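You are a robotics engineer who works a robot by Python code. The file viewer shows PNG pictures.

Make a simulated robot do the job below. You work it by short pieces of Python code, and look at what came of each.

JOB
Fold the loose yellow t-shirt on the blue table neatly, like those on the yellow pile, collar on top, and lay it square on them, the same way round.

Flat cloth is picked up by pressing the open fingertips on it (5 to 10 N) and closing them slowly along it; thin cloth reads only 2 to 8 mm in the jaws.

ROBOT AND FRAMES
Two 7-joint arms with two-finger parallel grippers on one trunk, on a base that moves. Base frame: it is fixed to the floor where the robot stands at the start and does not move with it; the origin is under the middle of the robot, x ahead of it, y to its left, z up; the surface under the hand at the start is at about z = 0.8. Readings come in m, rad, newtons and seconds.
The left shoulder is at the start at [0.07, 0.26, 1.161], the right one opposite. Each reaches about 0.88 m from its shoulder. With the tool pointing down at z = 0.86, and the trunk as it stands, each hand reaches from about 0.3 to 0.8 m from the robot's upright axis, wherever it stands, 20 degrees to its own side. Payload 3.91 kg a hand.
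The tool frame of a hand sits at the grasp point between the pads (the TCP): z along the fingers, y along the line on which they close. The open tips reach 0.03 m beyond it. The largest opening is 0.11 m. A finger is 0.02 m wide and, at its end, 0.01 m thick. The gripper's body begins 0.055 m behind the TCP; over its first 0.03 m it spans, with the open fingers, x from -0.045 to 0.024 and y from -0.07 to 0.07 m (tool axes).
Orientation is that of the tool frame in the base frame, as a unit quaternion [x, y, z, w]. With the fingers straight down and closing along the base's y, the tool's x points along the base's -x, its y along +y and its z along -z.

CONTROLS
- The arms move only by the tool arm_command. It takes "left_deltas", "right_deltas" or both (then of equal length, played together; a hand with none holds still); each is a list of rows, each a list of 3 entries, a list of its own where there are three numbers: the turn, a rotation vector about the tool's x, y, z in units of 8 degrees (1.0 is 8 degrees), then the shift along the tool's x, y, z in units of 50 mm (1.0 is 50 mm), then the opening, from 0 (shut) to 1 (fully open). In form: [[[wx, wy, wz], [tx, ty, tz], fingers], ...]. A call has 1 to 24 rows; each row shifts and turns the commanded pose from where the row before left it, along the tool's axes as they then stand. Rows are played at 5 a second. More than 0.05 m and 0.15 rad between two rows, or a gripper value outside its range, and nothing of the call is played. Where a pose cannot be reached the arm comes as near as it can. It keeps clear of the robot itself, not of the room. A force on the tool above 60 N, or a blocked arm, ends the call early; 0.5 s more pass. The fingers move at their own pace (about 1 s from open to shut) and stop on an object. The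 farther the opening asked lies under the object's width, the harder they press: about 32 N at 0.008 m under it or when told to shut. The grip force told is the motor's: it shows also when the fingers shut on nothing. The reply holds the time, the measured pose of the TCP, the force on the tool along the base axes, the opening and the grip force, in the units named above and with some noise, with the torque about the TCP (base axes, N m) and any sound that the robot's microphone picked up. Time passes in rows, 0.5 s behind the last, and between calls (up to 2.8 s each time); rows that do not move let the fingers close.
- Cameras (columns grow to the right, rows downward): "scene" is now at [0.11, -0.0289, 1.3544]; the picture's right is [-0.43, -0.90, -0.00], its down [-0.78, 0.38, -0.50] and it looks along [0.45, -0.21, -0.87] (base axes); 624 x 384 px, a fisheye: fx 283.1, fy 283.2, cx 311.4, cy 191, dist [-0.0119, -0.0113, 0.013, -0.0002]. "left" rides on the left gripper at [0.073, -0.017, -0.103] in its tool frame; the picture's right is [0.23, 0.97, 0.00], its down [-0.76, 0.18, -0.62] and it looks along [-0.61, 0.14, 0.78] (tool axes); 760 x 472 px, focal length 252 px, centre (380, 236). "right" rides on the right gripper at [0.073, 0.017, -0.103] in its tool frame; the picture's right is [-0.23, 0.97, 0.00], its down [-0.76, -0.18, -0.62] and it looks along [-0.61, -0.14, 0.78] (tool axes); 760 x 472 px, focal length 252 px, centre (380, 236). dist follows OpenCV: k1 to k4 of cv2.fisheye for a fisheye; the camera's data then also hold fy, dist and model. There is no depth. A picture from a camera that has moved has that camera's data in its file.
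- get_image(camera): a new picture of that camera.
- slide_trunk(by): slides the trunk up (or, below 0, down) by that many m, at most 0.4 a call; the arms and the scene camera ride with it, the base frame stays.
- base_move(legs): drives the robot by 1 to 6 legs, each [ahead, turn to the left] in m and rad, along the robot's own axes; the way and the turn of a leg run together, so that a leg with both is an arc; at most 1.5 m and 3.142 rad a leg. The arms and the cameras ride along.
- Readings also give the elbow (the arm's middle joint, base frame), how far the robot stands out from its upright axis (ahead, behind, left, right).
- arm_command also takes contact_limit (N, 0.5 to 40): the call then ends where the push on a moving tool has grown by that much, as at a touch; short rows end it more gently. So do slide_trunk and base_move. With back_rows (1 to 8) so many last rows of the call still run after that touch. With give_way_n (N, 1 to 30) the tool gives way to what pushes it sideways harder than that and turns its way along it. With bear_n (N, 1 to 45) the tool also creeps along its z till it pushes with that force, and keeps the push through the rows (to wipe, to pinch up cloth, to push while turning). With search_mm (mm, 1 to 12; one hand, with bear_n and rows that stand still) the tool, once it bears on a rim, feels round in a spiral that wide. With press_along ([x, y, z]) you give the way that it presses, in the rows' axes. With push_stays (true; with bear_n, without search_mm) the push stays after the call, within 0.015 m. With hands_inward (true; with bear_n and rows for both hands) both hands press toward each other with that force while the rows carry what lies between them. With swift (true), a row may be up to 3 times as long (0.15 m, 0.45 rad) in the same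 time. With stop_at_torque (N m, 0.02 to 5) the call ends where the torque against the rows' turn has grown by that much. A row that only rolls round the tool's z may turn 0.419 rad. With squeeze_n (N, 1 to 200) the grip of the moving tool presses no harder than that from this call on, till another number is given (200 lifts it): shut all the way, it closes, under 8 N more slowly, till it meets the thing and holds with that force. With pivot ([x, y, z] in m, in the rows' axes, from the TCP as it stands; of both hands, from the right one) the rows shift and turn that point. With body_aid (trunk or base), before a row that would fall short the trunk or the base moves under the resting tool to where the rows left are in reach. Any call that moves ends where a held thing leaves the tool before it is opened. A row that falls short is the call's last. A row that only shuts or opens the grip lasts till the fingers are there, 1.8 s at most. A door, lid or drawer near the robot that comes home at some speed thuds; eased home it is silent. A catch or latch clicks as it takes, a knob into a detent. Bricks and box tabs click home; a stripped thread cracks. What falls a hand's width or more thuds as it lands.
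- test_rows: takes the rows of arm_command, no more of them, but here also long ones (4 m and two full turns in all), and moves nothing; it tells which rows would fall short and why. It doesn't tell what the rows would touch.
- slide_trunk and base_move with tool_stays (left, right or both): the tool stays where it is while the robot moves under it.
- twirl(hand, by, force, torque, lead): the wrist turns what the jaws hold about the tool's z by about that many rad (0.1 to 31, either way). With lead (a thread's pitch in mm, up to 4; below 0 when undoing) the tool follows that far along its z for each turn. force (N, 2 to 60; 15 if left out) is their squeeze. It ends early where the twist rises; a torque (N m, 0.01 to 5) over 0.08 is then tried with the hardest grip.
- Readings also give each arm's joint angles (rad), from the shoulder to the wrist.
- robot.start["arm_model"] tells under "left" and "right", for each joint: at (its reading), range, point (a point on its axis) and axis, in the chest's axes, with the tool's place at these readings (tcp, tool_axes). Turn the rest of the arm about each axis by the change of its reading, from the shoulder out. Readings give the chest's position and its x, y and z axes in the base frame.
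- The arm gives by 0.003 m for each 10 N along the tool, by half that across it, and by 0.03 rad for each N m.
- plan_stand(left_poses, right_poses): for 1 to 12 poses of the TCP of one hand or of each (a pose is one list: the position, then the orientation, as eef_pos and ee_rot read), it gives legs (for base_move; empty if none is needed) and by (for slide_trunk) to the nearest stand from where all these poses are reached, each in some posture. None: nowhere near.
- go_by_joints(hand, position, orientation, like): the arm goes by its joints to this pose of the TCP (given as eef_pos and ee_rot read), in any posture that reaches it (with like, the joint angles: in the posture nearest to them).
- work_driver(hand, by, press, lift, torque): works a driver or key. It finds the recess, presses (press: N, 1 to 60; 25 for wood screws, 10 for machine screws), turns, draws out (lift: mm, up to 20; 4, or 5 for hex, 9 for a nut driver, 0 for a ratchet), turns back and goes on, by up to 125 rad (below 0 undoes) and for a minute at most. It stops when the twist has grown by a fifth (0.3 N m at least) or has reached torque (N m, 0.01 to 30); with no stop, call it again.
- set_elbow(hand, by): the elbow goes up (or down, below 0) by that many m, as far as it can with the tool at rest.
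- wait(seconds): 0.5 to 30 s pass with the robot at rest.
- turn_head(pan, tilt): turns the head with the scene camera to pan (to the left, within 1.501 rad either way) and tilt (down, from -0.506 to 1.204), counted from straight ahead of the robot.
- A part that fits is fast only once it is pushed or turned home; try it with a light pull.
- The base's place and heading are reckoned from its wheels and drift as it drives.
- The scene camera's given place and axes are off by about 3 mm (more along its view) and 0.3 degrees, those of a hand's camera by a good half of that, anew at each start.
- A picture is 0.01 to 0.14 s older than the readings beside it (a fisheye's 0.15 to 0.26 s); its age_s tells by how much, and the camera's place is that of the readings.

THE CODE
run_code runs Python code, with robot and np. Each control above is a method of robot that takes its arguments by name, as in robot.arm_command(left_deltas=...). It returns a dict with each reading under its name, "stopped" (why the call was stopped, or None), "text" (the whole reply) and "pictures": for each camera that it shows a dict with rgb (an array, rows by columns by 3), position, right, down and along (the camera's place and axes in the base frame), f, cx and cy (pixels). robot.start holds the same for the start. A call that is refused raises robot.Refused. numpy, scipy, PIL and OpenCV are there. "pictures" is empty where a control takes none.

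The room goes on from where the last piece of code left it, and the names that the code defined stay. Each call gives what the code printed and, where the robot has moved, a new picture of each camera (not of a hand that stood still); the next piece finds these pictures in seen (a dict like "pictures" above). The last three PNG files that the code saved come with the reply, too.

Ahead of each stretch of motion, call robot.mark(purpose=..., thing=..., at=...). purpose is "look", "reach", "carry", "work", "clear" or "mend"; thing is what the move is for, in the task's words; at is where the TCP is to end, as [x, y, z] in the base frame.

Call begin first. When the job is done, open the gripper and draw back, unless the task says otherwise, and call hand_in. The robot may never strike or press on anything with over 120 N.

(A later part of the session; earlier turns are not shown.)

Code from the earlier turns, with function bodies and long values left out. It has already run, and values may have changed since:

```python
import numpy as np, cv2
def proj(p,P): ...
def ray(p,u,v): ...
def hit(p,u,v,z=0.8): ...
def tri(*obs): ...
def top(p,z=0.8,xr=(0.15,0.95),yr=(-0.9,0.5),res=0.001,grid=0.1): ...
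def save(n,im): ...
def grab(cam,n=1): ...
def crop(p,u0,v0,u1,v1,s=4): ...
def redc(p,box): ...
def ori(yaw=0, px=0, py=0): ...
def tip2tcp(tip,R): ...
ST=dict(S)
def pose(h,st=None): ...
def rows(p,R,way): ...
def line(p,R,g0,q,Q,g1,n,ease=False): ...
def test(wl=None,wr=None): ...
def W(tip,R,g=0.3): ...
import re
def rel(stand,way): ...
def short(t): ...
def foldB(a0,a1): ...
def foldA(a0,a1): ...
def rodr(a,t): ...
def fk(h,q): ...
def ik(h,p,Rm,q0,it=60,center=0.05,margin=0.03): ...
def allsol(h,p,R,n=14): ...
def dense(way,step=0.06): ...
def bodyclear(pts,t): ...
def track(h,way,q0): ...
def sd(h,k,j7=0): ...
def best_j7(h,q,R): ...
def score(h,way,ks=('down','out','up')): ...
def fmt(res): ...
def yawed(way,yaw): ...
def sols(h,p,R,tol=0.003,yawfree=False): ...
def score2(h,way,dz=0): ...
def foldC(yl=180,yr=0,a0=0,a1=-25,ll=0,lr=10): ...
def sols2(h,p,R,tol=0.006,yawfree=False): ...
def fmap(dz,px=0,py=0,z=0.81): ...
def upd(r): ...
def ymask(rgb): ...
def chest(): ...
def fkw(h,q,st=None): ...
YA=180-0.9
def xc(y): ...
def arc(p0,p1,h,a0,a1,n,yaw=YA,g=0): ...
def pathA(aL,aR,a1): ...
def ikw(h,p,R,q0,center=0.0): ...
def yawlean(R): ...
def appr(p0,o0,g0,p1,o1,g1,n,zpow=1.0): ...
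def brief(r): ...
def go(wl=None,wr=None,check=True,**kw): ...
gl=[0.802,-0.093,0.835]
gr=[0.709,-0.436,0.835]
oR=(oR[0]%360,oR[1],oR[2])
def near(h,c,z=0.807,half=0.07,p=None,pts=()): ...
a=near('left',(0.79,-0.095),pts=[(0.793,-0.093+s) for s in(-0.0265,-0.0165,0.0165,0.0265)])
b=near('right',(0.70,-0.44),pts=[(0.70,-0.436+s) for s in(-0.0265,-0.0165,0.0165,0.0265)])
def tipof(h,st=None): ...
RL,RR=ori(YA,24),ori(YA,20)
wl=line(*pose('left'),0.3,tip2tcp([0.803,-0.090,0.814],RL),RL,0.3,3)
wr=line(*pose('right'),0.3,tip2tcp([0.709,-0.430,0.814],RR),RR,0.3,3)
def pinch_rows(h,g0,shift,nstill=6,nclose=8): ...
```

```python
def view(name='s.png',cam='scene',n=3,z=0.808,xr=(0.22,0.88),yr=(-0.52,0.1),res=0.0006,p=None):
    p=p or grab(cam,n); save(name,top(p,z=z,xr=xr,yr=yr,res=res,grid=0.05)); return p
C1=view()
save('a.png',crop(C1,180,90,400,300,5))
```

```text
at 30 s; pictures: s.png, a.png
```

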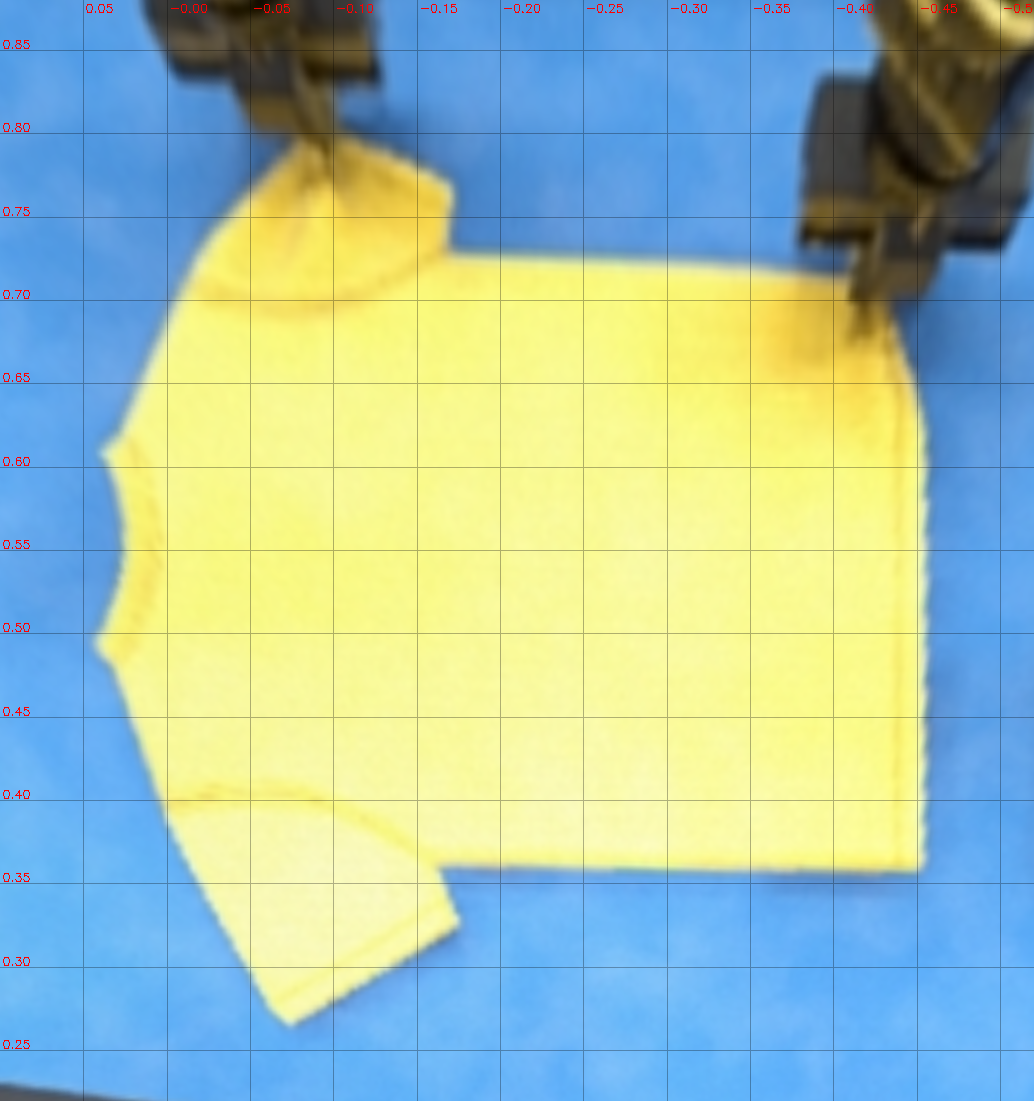

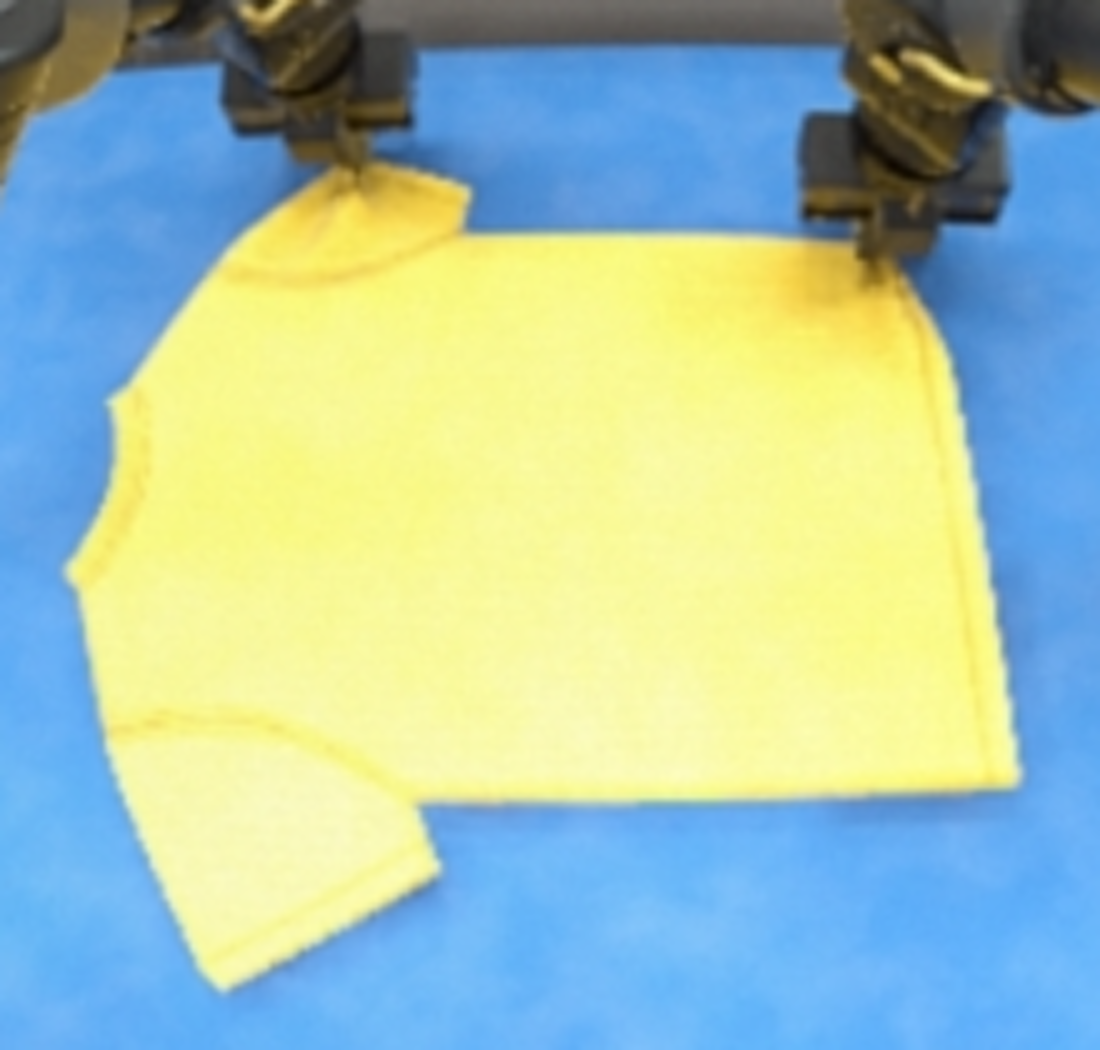

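```python
def arc2(p0,p1,h,o0,o1,n,g=0,pw=0.8):
    p0=np.array(p0,float);p1=np.array(p1,float);o0=np.array(o0,float);o1=np.array(o1,float);out=[]
    for i in range(1,n+1):
        t=i/n; s=0.35*t+0.65*(1-np.cos(np.pi*t))/2
        p=p0+(p1-p0)*s; p[2]+=h*max(0,np.sin(np.pi*s))**pw
        out.append(W(p,ori(*(o0+(o1-o0)*t)),g))
    return out
wl=arc2(tipof('left'),[0.507,-0.086,0.832],0.118,(YA,24,0),(YA,55,0),22)
wr=arc2(tipof('right'),[0.587,-0.421,0.830],0.046,(YA,20,0),(YA,55,0),22)
robot.mark(purpose="work",thing="fold the far side of the yellow t-shirt",at=wl[-1][0].tolist())
r=go(wl,wr)
if r: C2=view()
```

```text
t 37.9 stopped None
  left tip [ 0.5072 -0.0854  0.8295] ypp [179.3  54.8   0.4] F [-1.3, -0.5, 0.7] gap 0.0036 grip 12.5 q [0.625, 0.653, -1.192, 2.194, -1.456, -1.689, -0.347] el [0.327, 0.167, 0.99]
  right tip [ 0.5867 -0.4201  0.8272] ypp [179.3  55.    0.2] F [-0.4, 0.1, 0.8] gap 0.0031 grip 32.1 q [1.466, 0.178, -2.302, 1.785, -0.518, -1.183, -0.379] el [0.402, -0.621, 1.181]
   ["left joints allow a turn about the tool's z of: [2.618, -3.316]", "right joints allow a turn about the tool's z of: [5.934, -2.967]", 'robot x, y, heading: [0.0051, -0.2648, -0.131]']
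at 38 s; pictures: scene, right, left, s.png
```

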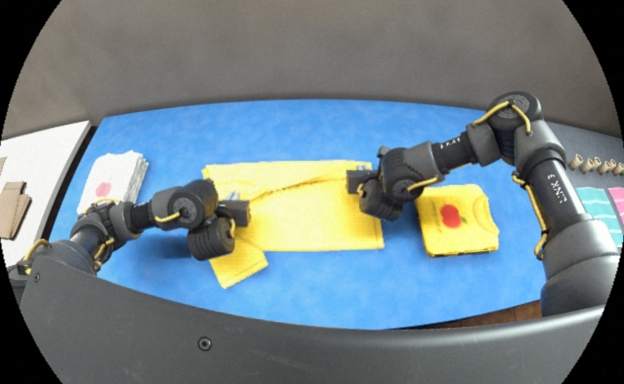

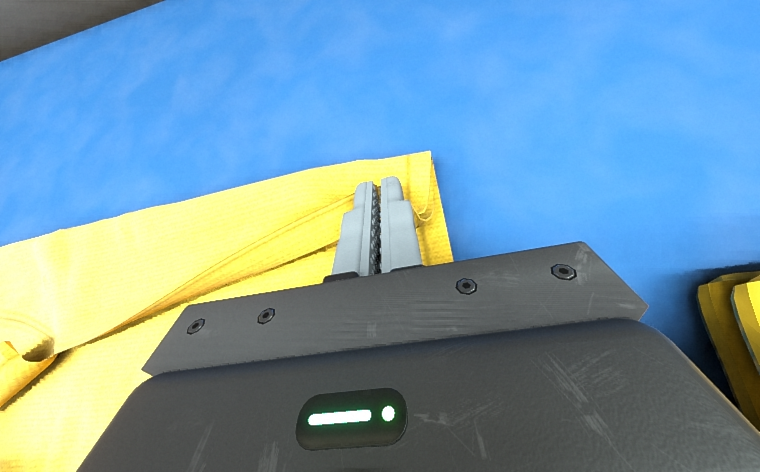

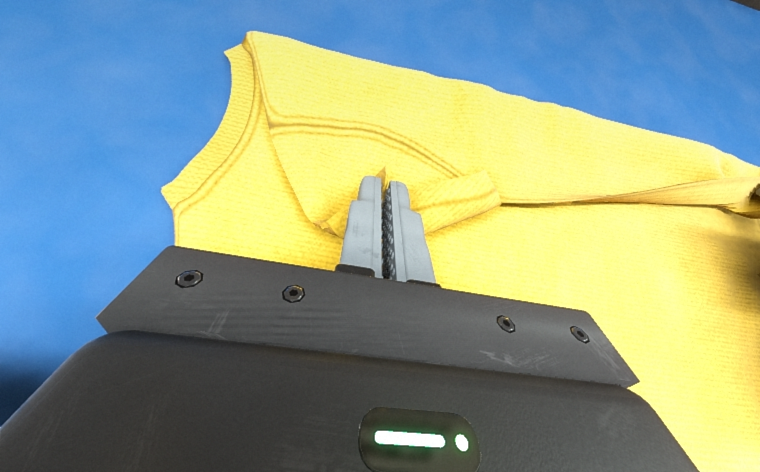

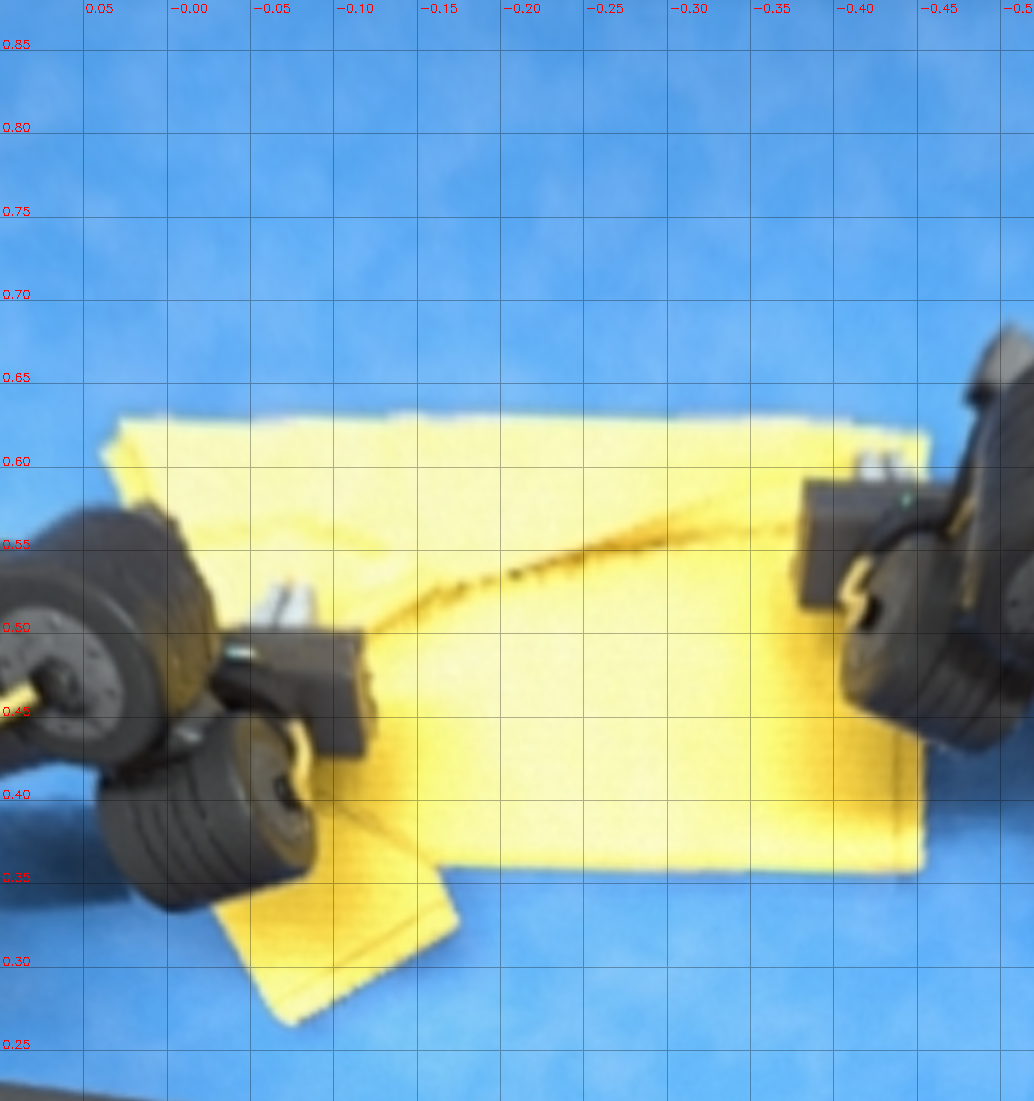

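```python
Lp=grab('left',2); Rp=grab('right',2)
save('a.png',top(Lp,z=0.812,xr=(0.42,0.68),yr=(-0.3,0.08),res=0.0004,grid=0.02))
save('b.png',top(Rp,z=0.812,xr=(0.48,0.68),yr=(-0.5,-0.15),res=0.0004,grid=0.02))
save('c.png',np.vstack([crop(Lp,260,110,520,270,4),crop(Rp,240,130,500,290,4)]))
print(tri((Lp,249,32),(C2,205.5,164.5)),tri((Rp,430,151),(C2,371.5,163)))
```

```text
(array([0.62176485, 0.02433283, 0.81639077]), [np.float64(0.00034684230292080897), np.float64(0.00034684230292075547)]) (array([ 0.61409663, -0.45664306,  0.81298201]), [np.float64(0.0024774993536866353), np.float64(0.0024774993536865117)])
at 38 s; pictures: a.png, b.png, c.png
```

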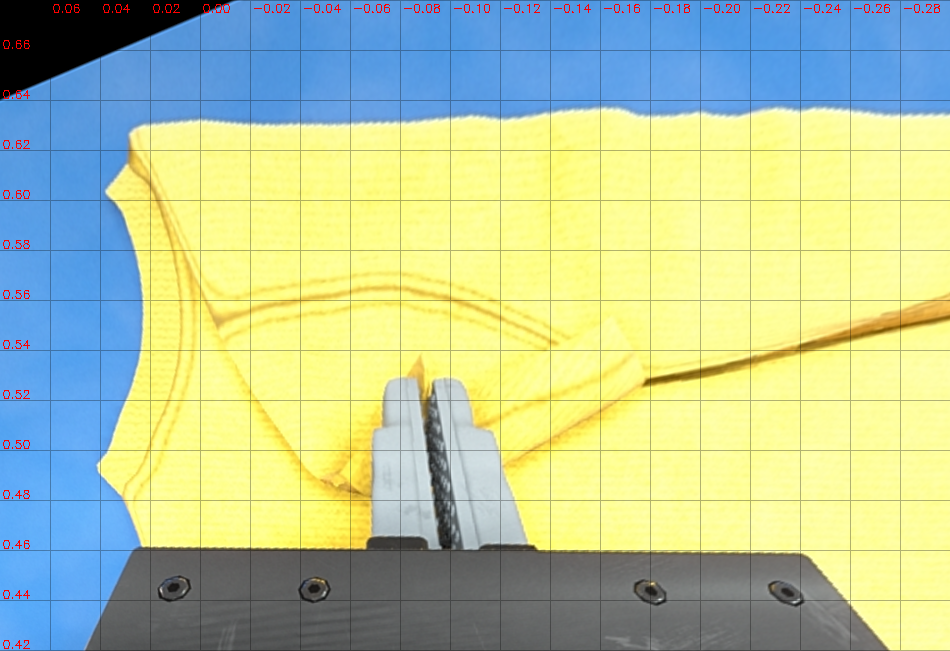

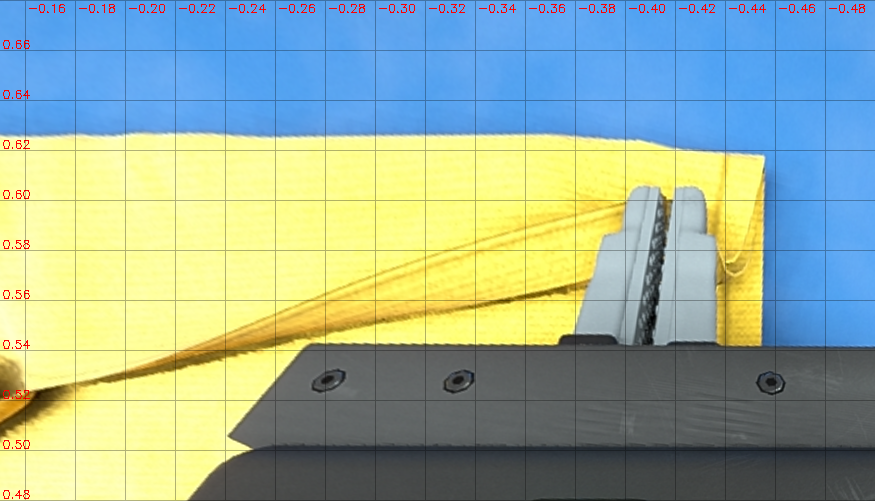

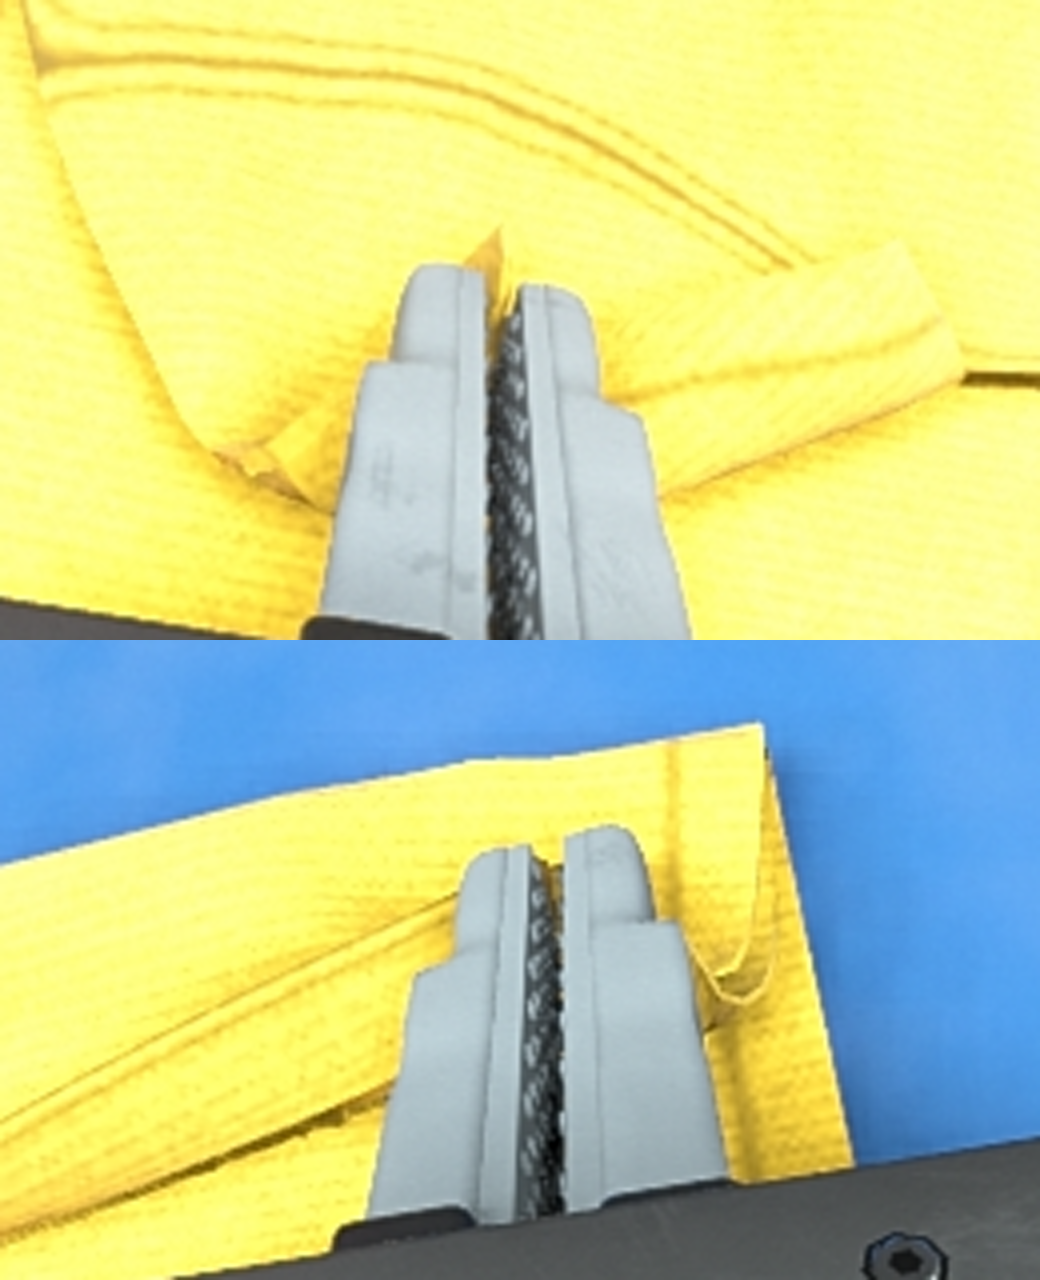

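```python
def poly(pts,ns,g=None):
    # pts: list of (tip, (yaw,px,py), grip)
    out=[]
    for a,b,n in zip(pts[:-1],pts[1:],ns):
        for i in range(1,n+1):
            t=i/n; p=np.array(a[0],float)*(1-t)+np.array(b[0],float)*t; o=np.array(a[1],float)*(1-t)+np.array(b[1],float)*t
            out.append(W(p,ori(*o),a[2]*(1-t)+b[2]*t))
    return out
for aL,aR in [(60,62),(57,60),(55,58)]:
    wl=poly([(tipof('left'),(YA,55,0),0),([0.645,-0.089,0.953],(YA,52,0),0),([0.668,-0.089,0.955],(YA,52,0),0),([0.64,-0.089,0.940],(YA,52,0),0),([0.521,-0.087,0.824],(YA,aL,0),0)],[8,2,2,11])
    wr=poly([(tipof('right'),(YA,55,0),0),([0.642,-0.422,0.872],(YA,55,0),0),([0.66,-0.422,0.871],(YA,55,0),0),([0.65,-0.422,0.864],(YA,55,0),0),([0.607,-0.424,0.824],(YA,aR,0),0)],[8,2,2,11])
    t=test(wl,wr); print(aL,aR,short(t))
    if 'every row' in t: break
robot.mark(purpose="mend",thing="far side fold of the yellow t-shirt",at=wl[-1][0].tolist())
r=go(wl,wr)
def both(z=0.814,xr=(0.42,0.68)):
    Lp=grab('left',2); Rp=grab('right',2)
    save('a.png',np.hstack([top(Lp,z=z,xr=xr,yr=(-0.22,0.08),res=0.0004,grid=0.02),top(Rp,z=z,xr=xr,yr=(-0.5,-0.22),res=0.0004,grid=0.02)])); return Lp,Rp
if r: Lp,Rp=both(); C2=view(z=0.814)
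```

```text
60 62 every row is in reach
t 43.0 stopped None
  left tip [ 0.5216 -0.0876  0.8241] ypp [178.4  59.8  -0.6] F [-1.2, -0.6, 1.1] gap 0.0036 grip 11.1 q [1.152, 0.586, -2.049, 2.131, -0.935, -1.712, -0.182] el [0.424, 0.133, 1.094]
  right tip [ 0.6082 -0.4245  0.8236] ypp [179.4  61.8   0.3] F [-0.5, 0.7, 0.6] gap 0.0031 grip 32.0 q [1.461, 0.141, -2.466, 1.712, -0.133, -1.25, -0.592] el [0.404, -0.611, 1.176]
   ["left joints allow a turn about the tool's z of: [2.793, -3.316]", "right joints allow a turn about the tool's z of: [6.283, -2.793]", 'robot x, y, heading: [0.0051, -0.2648, -0.131]']
at 43 s; pictures: scene, right, left, a.png, s.png
```

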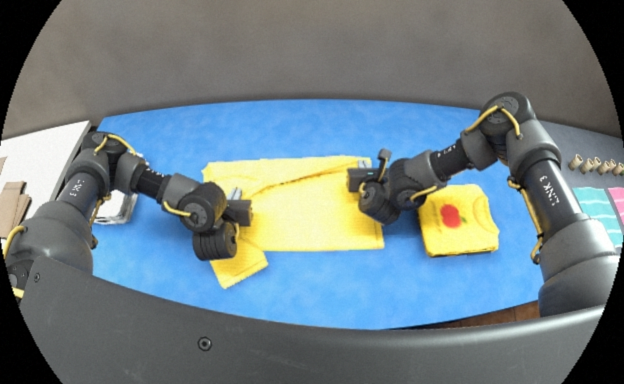

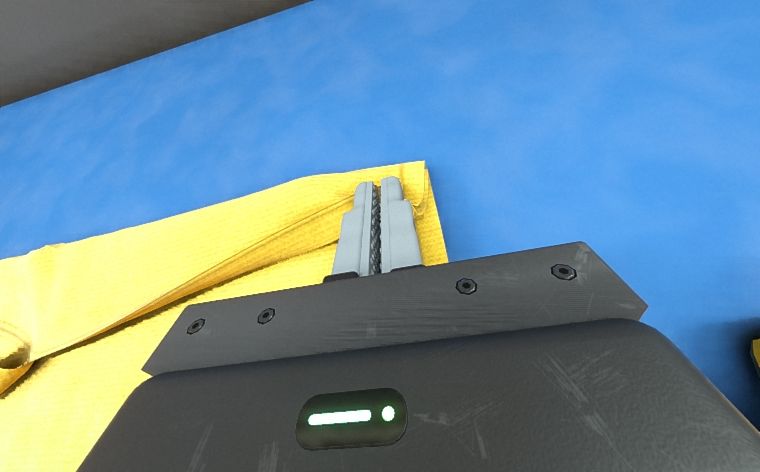

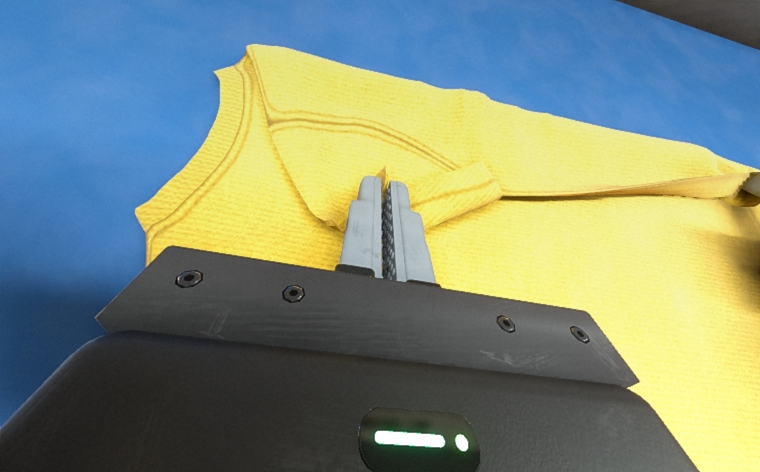

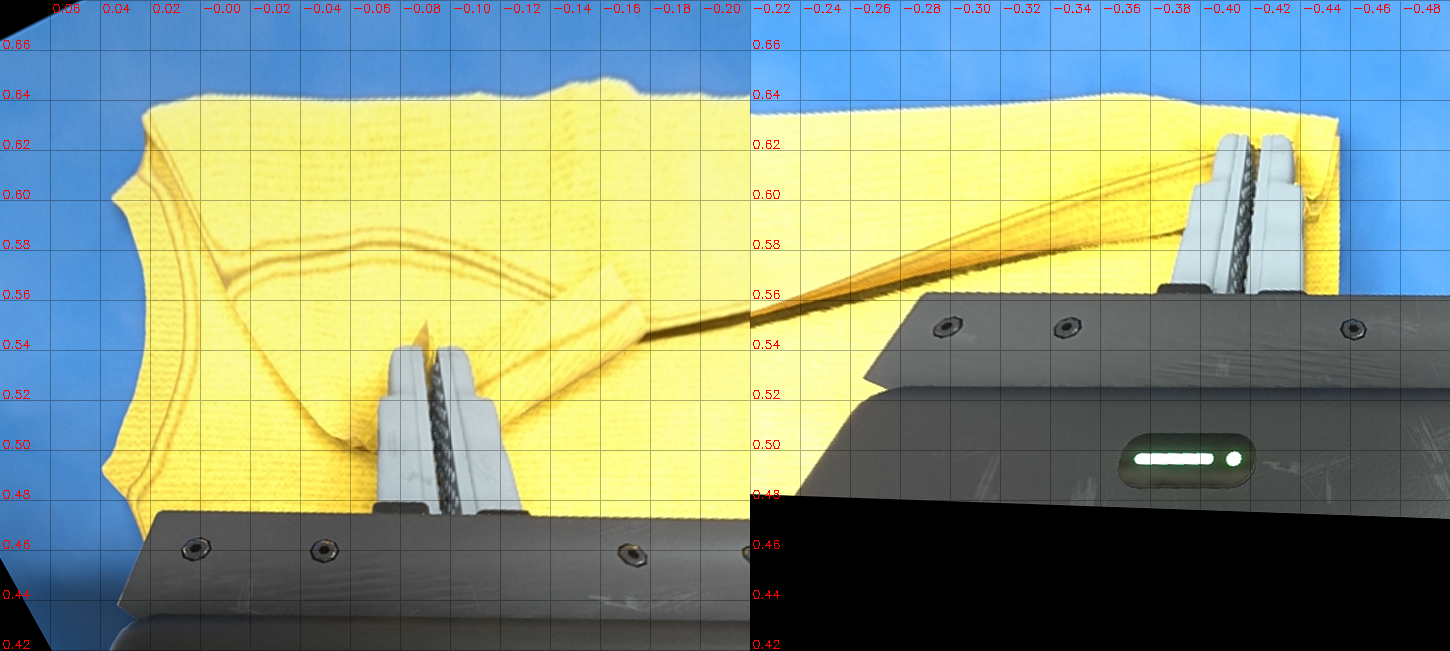

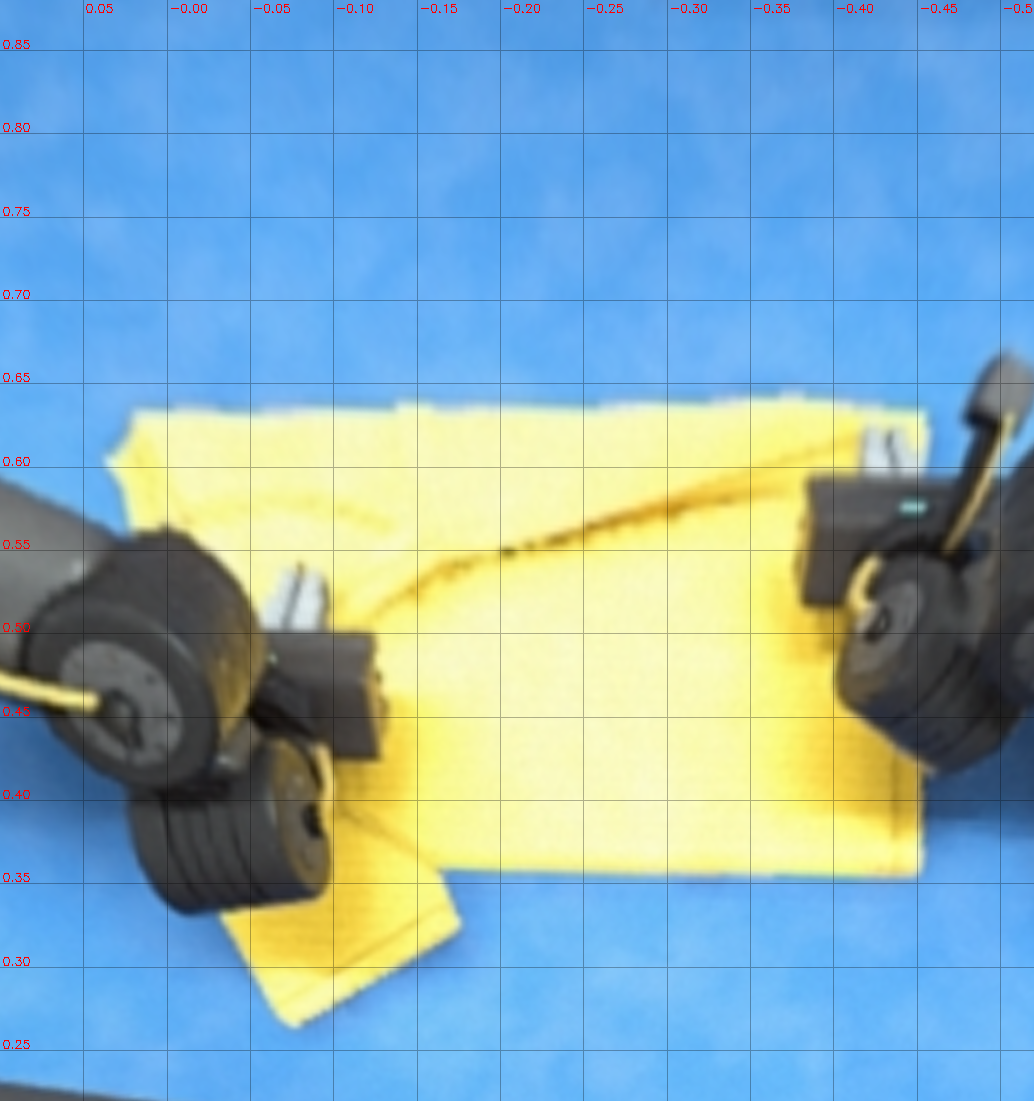

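```python
tl,tr=tipof('left'),tipof('right')
wl=poly([(tl,(YA,60,0),0.03),(tl+[-0.002,0,0],(YA,60,0),0.16),(tl+[-0.025,0,-0.001],(YA,57,0),0.22),(tl+[-0.058,0,-0.001],(YA,50,0),0.25),(tl+[-0.075,0,0.035],(YA,40,0),0.3)],[2,4,5,4])
wr=poly([(tr,(YA,62,0),0.03),(tr+[-0.002,0,0],(YA,62,0),0.16),(tr+[-0.025,-0.003,-0.001],(YA,59,0),0.24),(tr+[-0.062,-0.006,-0.001],(YA,52,0),0.28),(tr+[-0.09,-0.006,0.035],(YA,42,0),0.3)],[2,4,5,4])
robot.mark(purpose="clear",thing="far side of the yellow t-shirt",at=wl[-1][0].tolist())
r=go(wl,wr)
if r: Lp,Rp=both(); C2=view(z=0.812)
```

```text
t 47.3 stopped None
  left tip [ 0.4462 -0.0877  0.8584] ypp [1.797e+02 4.040e+01 1.000e-01] F [-1.1, -0.3, 0.3] gap 0.0336 grip 0.0 q [0.733, 0.838, -1.59, 2.442, 0.173, -1.691, -1.639] el [0.323, 0.221, 1.036]
  right tip [ 0.5182 -0.4304  0.8586] ypp [179.5  41.9   0.3] F [-0.2, 0.4, 0.0] gap 0.0322 grip 0.0 q [1.365, 0.291, -1.859, 2.014, -1.349, -1.058, 0.03] el [0.387, -0.656, 1.156]
   ["left joints allow a turn about the tool's z of: [1.396, -4.887]", "right joints allow a turn about the tool's z of: [2.967, -3.316]", 'robot x, y, heading: [0.0051, -0.2648, -0.131]']
at 47 s; pictures: scene, right, left, a.png, s.png
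```

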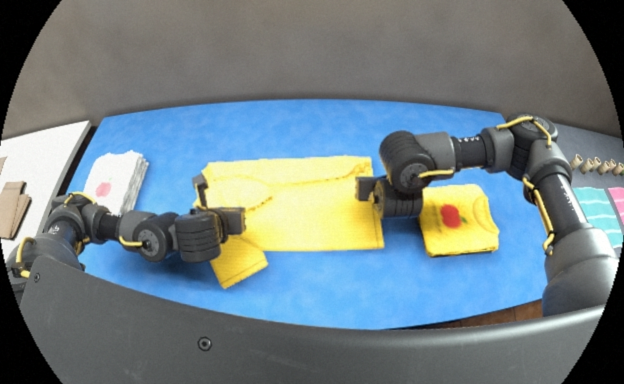

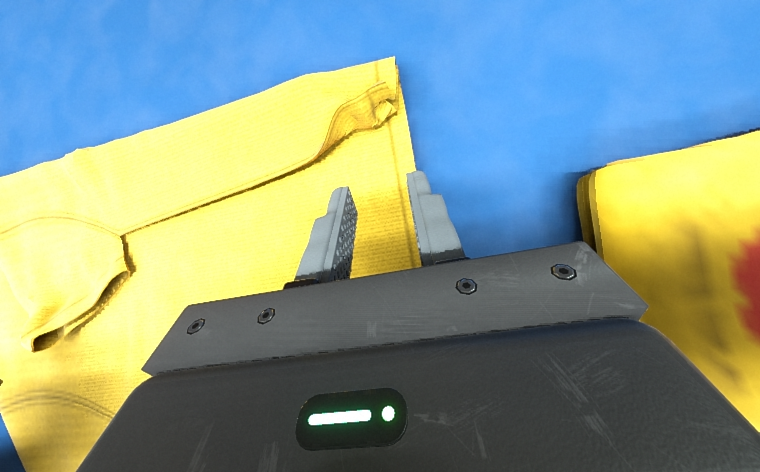

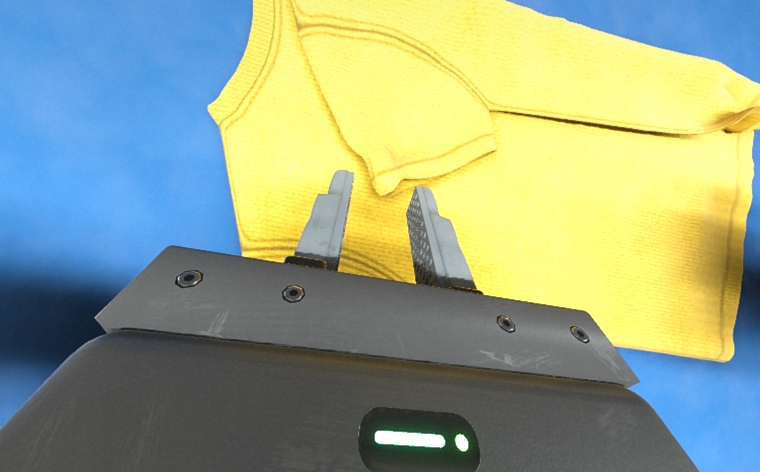

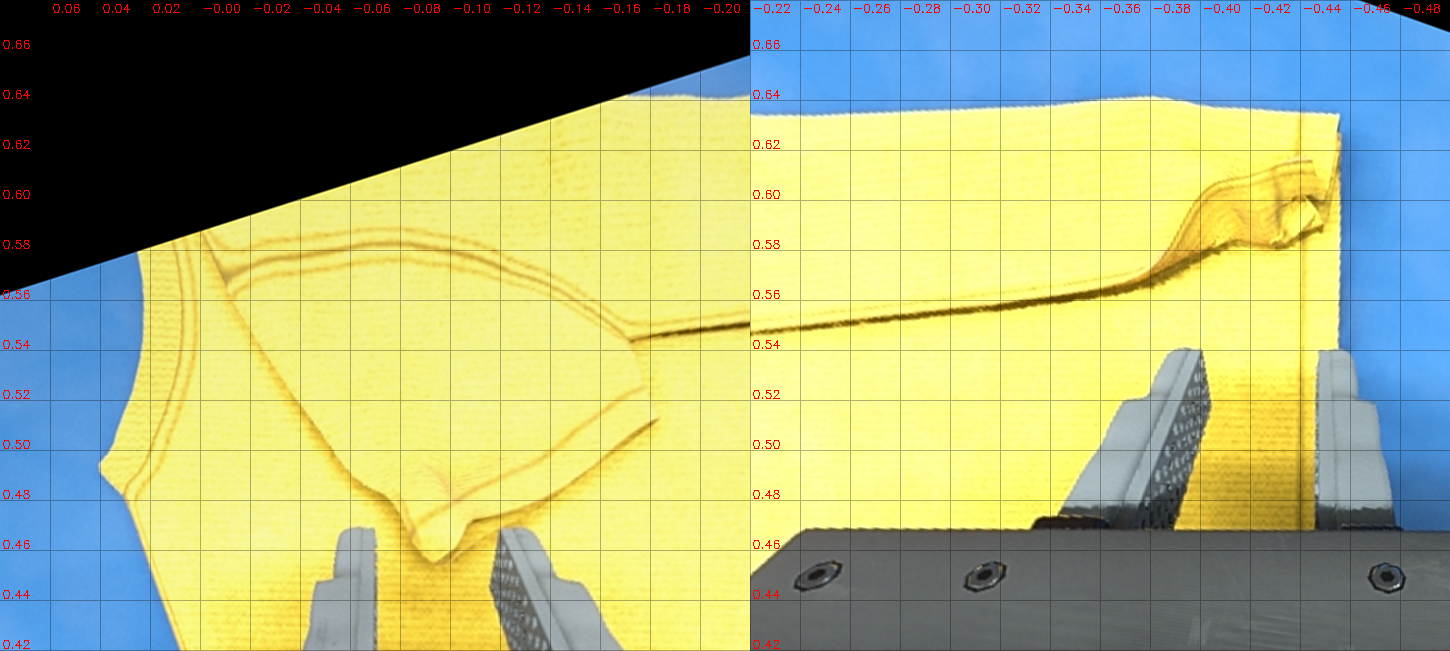

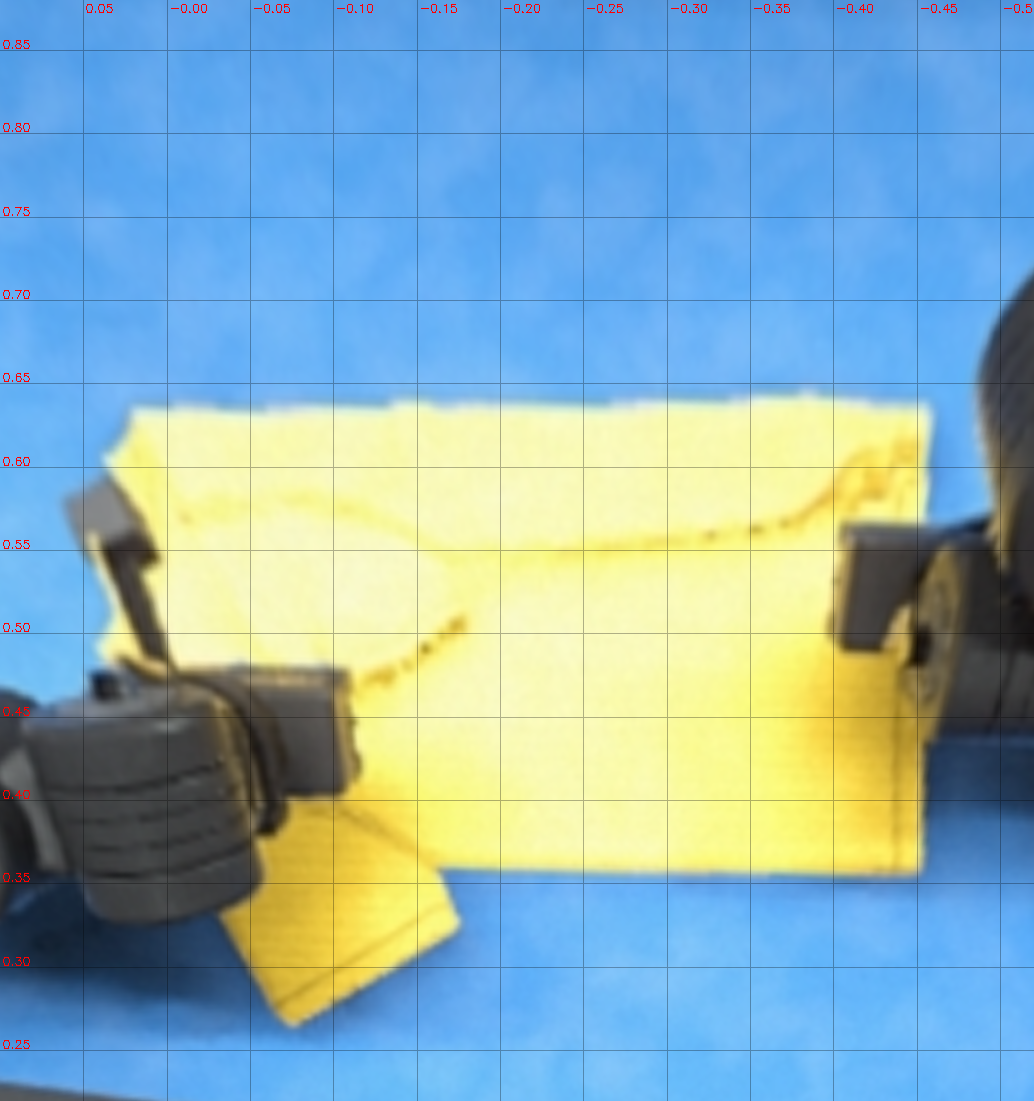

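```python
save('a.png',crop(Rp,290,45,420,185,7))
save('b.png',crop(Lp,660,40,760,160,7))
print(tri((Rp,395,57),(Lp,759,83)))
```

```text
(array([ 0.64147366, -0.45554929,  0.8102994 ]), [np.float64(0.004232345555621874), np.float64(0.00423234555562195)])
at 47 s; pictures: a.png, b.png
```

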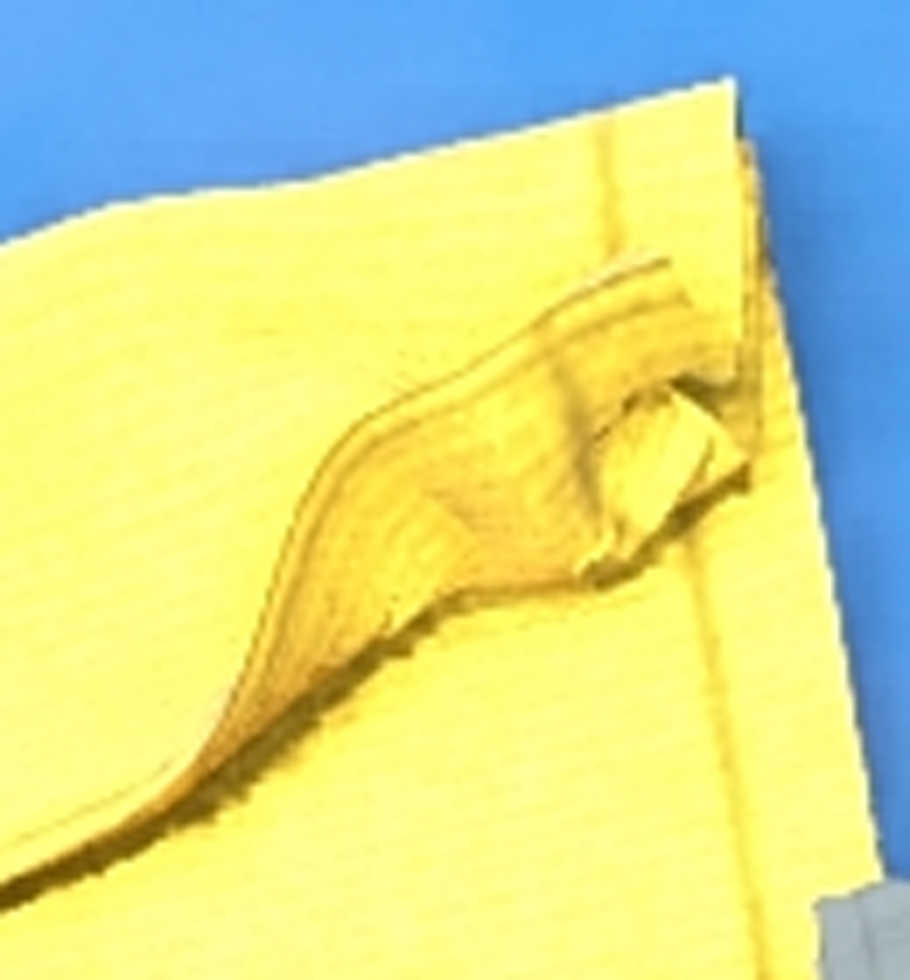

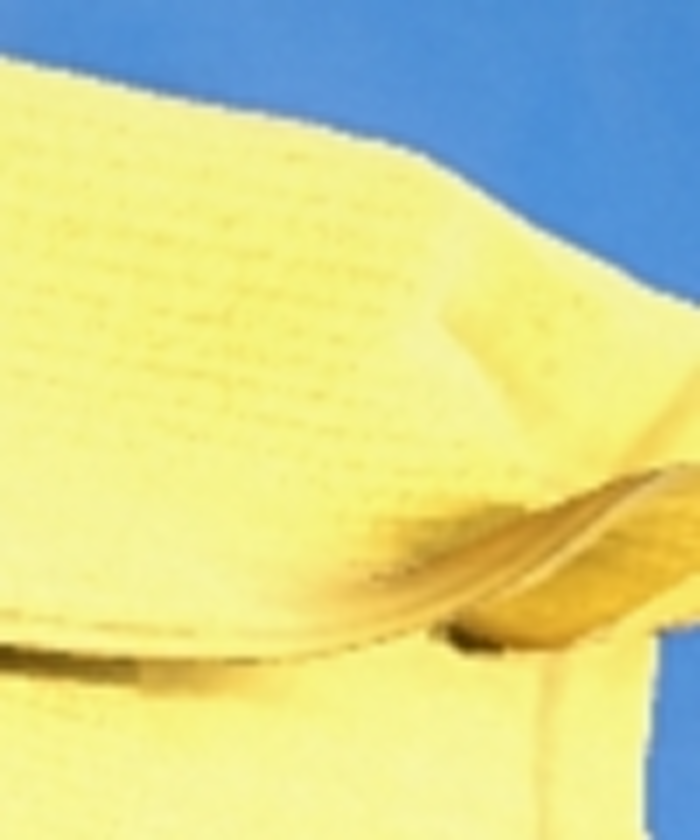

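```python
def trackw(h,way,dz,q0=None,st=None):
    st=st or chest(); st=(st[0],st[1],st[2],dz)
    qs,E,M,C,Z=track(h,rel(st,way),np.array(q0 if q0 is not None else ST[h+'_joint angles'])); return qs,E,M,C,Z+dz
def pathB(aL0,aL1,aR0,aR1,dz):
    up=np.array([0,0,dz-chest()[3]])
    wl=poly([(tipof('left')+up,(YA,40,0),.3),([0.297,-0.08,0.84],(YA,aL0,0),.3),([0.297,-0.08,0.805],(YA,aL0,0),.3),([0.445,-0.083,0.945],(YA,(aL0+aL1)/2,0),0),([0.573,-0.085,0.826],(YA,aL1,0),0),([0.63,-0.085,0.826],(YA,aL1+12,0),0)],[3,1,3,3,1])
    wr=poly([(tipof('right')+up,(YA,40,0),.3),([0.368,-0.425,0.84],(YA,aR0,0),.3),([0.368,-0.425,0.805],(YA,aR0,0),.3),([0.435,-0.42,0.87],(YA,(aR0+aR1)/2,0),0),([0.481,-0.42,0.824],(YA,aR1,0),0),([0.545,-0.42,0.824],(YA,aR1+12,0),0)],[3,1,3,3,1])
    return wl,wr
for dz in [0.14,0.18,0.22,0.25]:
    for a0,a1 in [(0,-25),(15,-25),(30,-25),(30,-35),(40,-30)]:
        wl,wr=pathB(a0,a1,a0,a1,dz); s='%.2f %d %d '%(dz,a0,a1)
        for h,w in [('left',wl),('right',wr)]:
            qs,E,M,C,Z=trackw(h,w,dz); s+='| e%.3f m%.2f c%.2f z%.2f j3 %.1f..%.1f '%(E,M,C,Z,qs[:,2].min(),qs[:,2].max())
        print(s)
```

```text
0.14 0 -25 | e0.177 m0.03 c0.07 z0.93 j3 -1.9..0.5 | e0.000 m0.20 c0.13 z1.21 j3 -2.4..-2.1 
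0.14 15 -25 | e0.257 m0.03 c0.11 z0.98 j3 -1.9..-1.0 | e0.000 m0.21 c0.13 z1.20 j3 -2.4..-2.1 
0.14 30 -25 | e0.116 m0.03 c0.08 z0.93 j3 -1.9..0.5 | e0.000 m0.10 c0.13 z1.19 j3 -2.5..-2.1 
0.14 30 -35 | e0.141 m0.03 c0.08 z0.93 j3 -1.9..0.5 | e0.037 m0.03 c0.11 z1.19 j3 -2.5..-2.1 
0.14 40 -30 | e0.111 m0.03 c0.08 z0.93 j3 -1.9..0.4 | e0.034 m0.03 c0.12 z1.17 j3 -2.5..-2.1 
0.18 0 -25 | e0.146 m0.03 c0.07 z0.96 j3 -1.3..0.1 | e0.000 m0.11 c0.12 z1.21 j3 -2.5..-2.0 
0.18 15 -25 | e0.115 m0.03 c0.07 z0.96 j3 -1.4..0.1 | e0.000 m0.12 c0.12 z1.19 j3 -2.4..-2.0 
0.18 30 -25 | e0.083 m0.03 c0.07 z0.96 j3 -1.6..0.1 | e0.000 m0.13 c0.12 z1.17 j3 -2.4..-2.0 
0.18 30 -35 | e0.104 m0.03 c0.07 z0.96 j3 -1.6..0.5 | e0.057 m0.03 c0.11 z1.17 j3 -2.5..-2.0 
0.18 40 -30 | e0.077 m0.03 c0.07 z0.96 j3 -1.9..0.2 | e0.025 m0.03 c0.11 z1.17 j3 -2.5..-2.1 
0.22 0 -25 | e0.108 m0.03 c0.08 z1.00 j3 -1.3..0.1 | e0.009 m0.03 c0.10 z1.21 j3 -2.5..-2.0 
0.22 15 -25 | e0.077 m0.03 c0.07 z1.00 j3 -1.4..0.2 | e0.009 m0.03 c0.11 z1.19 j3 -2.5..-1.9 
0.22 30 -25 | e0.051 m0.03 c0.08 z1.00 j3 -2.1..0.2 | e0.009 m0.03 c0.11 z1.16 j3 -2.5..-1.8 
0.22 30 -35 | e0.069 m0.03 c0.08 z1.00 j3 -2.1..0.2 | e0.078 m0.03 c0.10 z1.17 j3 -2.5..-1.8 
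0.22 40 -30 | e0.042 m0.03 c0.08 z1.00 j3 -2.2..0.1 | e0.047 m0.03 c0.10 z1.17 j3 -2.5..-1.9 
0.25 0 -25 | e0.082 m0.03 c0.08 z1.03 j3 -1.3..0.1 | e0.028 m0.03 c0.10 z1.22 j3 -2.5..-1.9 
0.25 15 -25 | e0.052 m0.03 c0.08 z1.03 j3 -1.4..0.2 | e0.031 m0.03 c0.10 z1.18 j3 -2.5..-1.8 
0.25 30 -25 | e0.038 m0.03 c0.13 z1.15 j3 -2.5..-1.4 | e0.031 m0.03 c0.10 z1.16 j3 -2.5..-1.6 
0.25 30 -35 | e0.115 m0.03 c0.13 z1.15 j3 -2.5..-1.4 | e0.104 m0.03 c0.11 z1.16 j3 -2.5..-1.6 
0.25 40 -30 | e0.075 m0.03 c0.14 z1.13 j3 -2.5..-1.4 | e0.006 m0.03 c0.05 z1.05 j3 -2.5..0.0
at 47 s; pictures: none, as the robot has not moved
```

```python
c0=chest()
for dz in [0.14,0.19,0.24]:
    for a0,a1 in [(0,-20),(15,-20),(15,-30),(30,-20),(30,-30)]:
        wl,wr=pathB(a0,a1,a0,a1,dz); st=(c0[0],c0[1],c0[2],dz)
        print('%.2f %d %d'%(dz,a0,a1),'L',fmt(score2('left',rel(st,wl[2:]),dz)))
        print('           R',fmt(score2('right',rel(st,wr[2:]),dz)))
```

```text
0.14 0 -20 L  e0.000 m0.10 c0.15 z1.19 j3 -2.3..-2.1 j7 -0.7..0.4
           R  e0.000 m0.33 c0.14 z1.21 j3 -2.2..-2.1 j7 -0.6..0.0
0.14 15 -20 L NONE 0.130
           R  e0.000 m0.34 c0.14 z1.20 j3 -2.2..-2.1 j7 -0.6..0.3
0.14 15 -30 L NONE 0.279
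           R  e0.000 m0.03 c0.12 z1.20 j3 -2.5..-2.1 j7 -0.8..0.3
0.14 30 -20 L NONE 0.104
           R  e0.000 m0.09 c0.13 z1.19 j3 -2.5..-2.1 j7 -0.6..0.9
0.14 30 -30 L NONE 0.129
           R  e0.000 m0.03 c0.12 z1.19 j3 -2.5..-2.1 j7 -0.8..0.9
0.19 0 -20 L  e0.000 m0.23 c0.16 z1.19 j3 -2.3..-2.1 j7 -0.7..0.2
           R  e0.000 m0.30 c0.13 z1.21 j3 -2.3..-2.0 j7 -0.7..-0.1
0.19 15 -20 L  e0.000 m0.03 c0.13 z1.17 j3 -2.5..-2.1 j7 -0.8..1.0
           R  e0.000 m0.30 c0.13 z1.19 j3 -2.2..-2.0 j7 -0.7..0.1
0.19 15 -30 L NONE 0.117
           R NONE 0.029
0.19 30 -20 L NONE 0.065
           R  e0.000 m0.15 c0.13 z1.16 j3 -2.3..-2.0 j7 -0.7..0.4
0.19 30 -30 L NONE 0.090
           R NONE 0.025
0.24 0 -20 L  e0.001 m0.03 c0.14 z1.19 j3 -2.5..-2.0 j7 -0.8..0.0
           R  e0.000 m0.12 c0.11 z1.21 j3 -2.4..-2.0 j7 -0.7..-0.3 |  e0.000 m0.03 c0.05 z1.02 j3 -0.3..-0.1 j7 -2.7..-2.3
0.24 15 -20 L  e0.001 m0.03 c0.14 z1.17 j3 -2.5..-2.0 j7 -0.8..0.4
           R  e0.000 m0.13 c0.11 z1.18 j3 -2.4..-1.8 j7 -0.7..-0.2 |  e0.000 m0.10 c0.05 z1.02 j3 -0.6..-0.0 j7 -2.5..-1.9
0.24 15 -30 L NONE 0.070
           R  e0.000 m0.04 c0.05 z1.02 j3 -0.6..-0.0 j7 -2.9..-1.9
0.24 30 -20 L  e0.001 m0.03 c0.14 z1.14 j3 -2.5..-1.8 j7 -0.8..0.2
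           R  e0.000 m0.15 c0.05 z1.03 j3 -1.7..-0.0 j7 -2.5..-1.8 |  e0.000 m0.13 c0.11 z1.13 j3 -2.4..-1.5 j7 -0.8..-0.4
0.24 30 -30 L NONE 0.070
           R  e0.000 m0.09 c0.05 z1.03 j3 -1.7..-0.0 j7 -2.9..-1.8
at 47 s; pictures: none, as the robot has not moved
```

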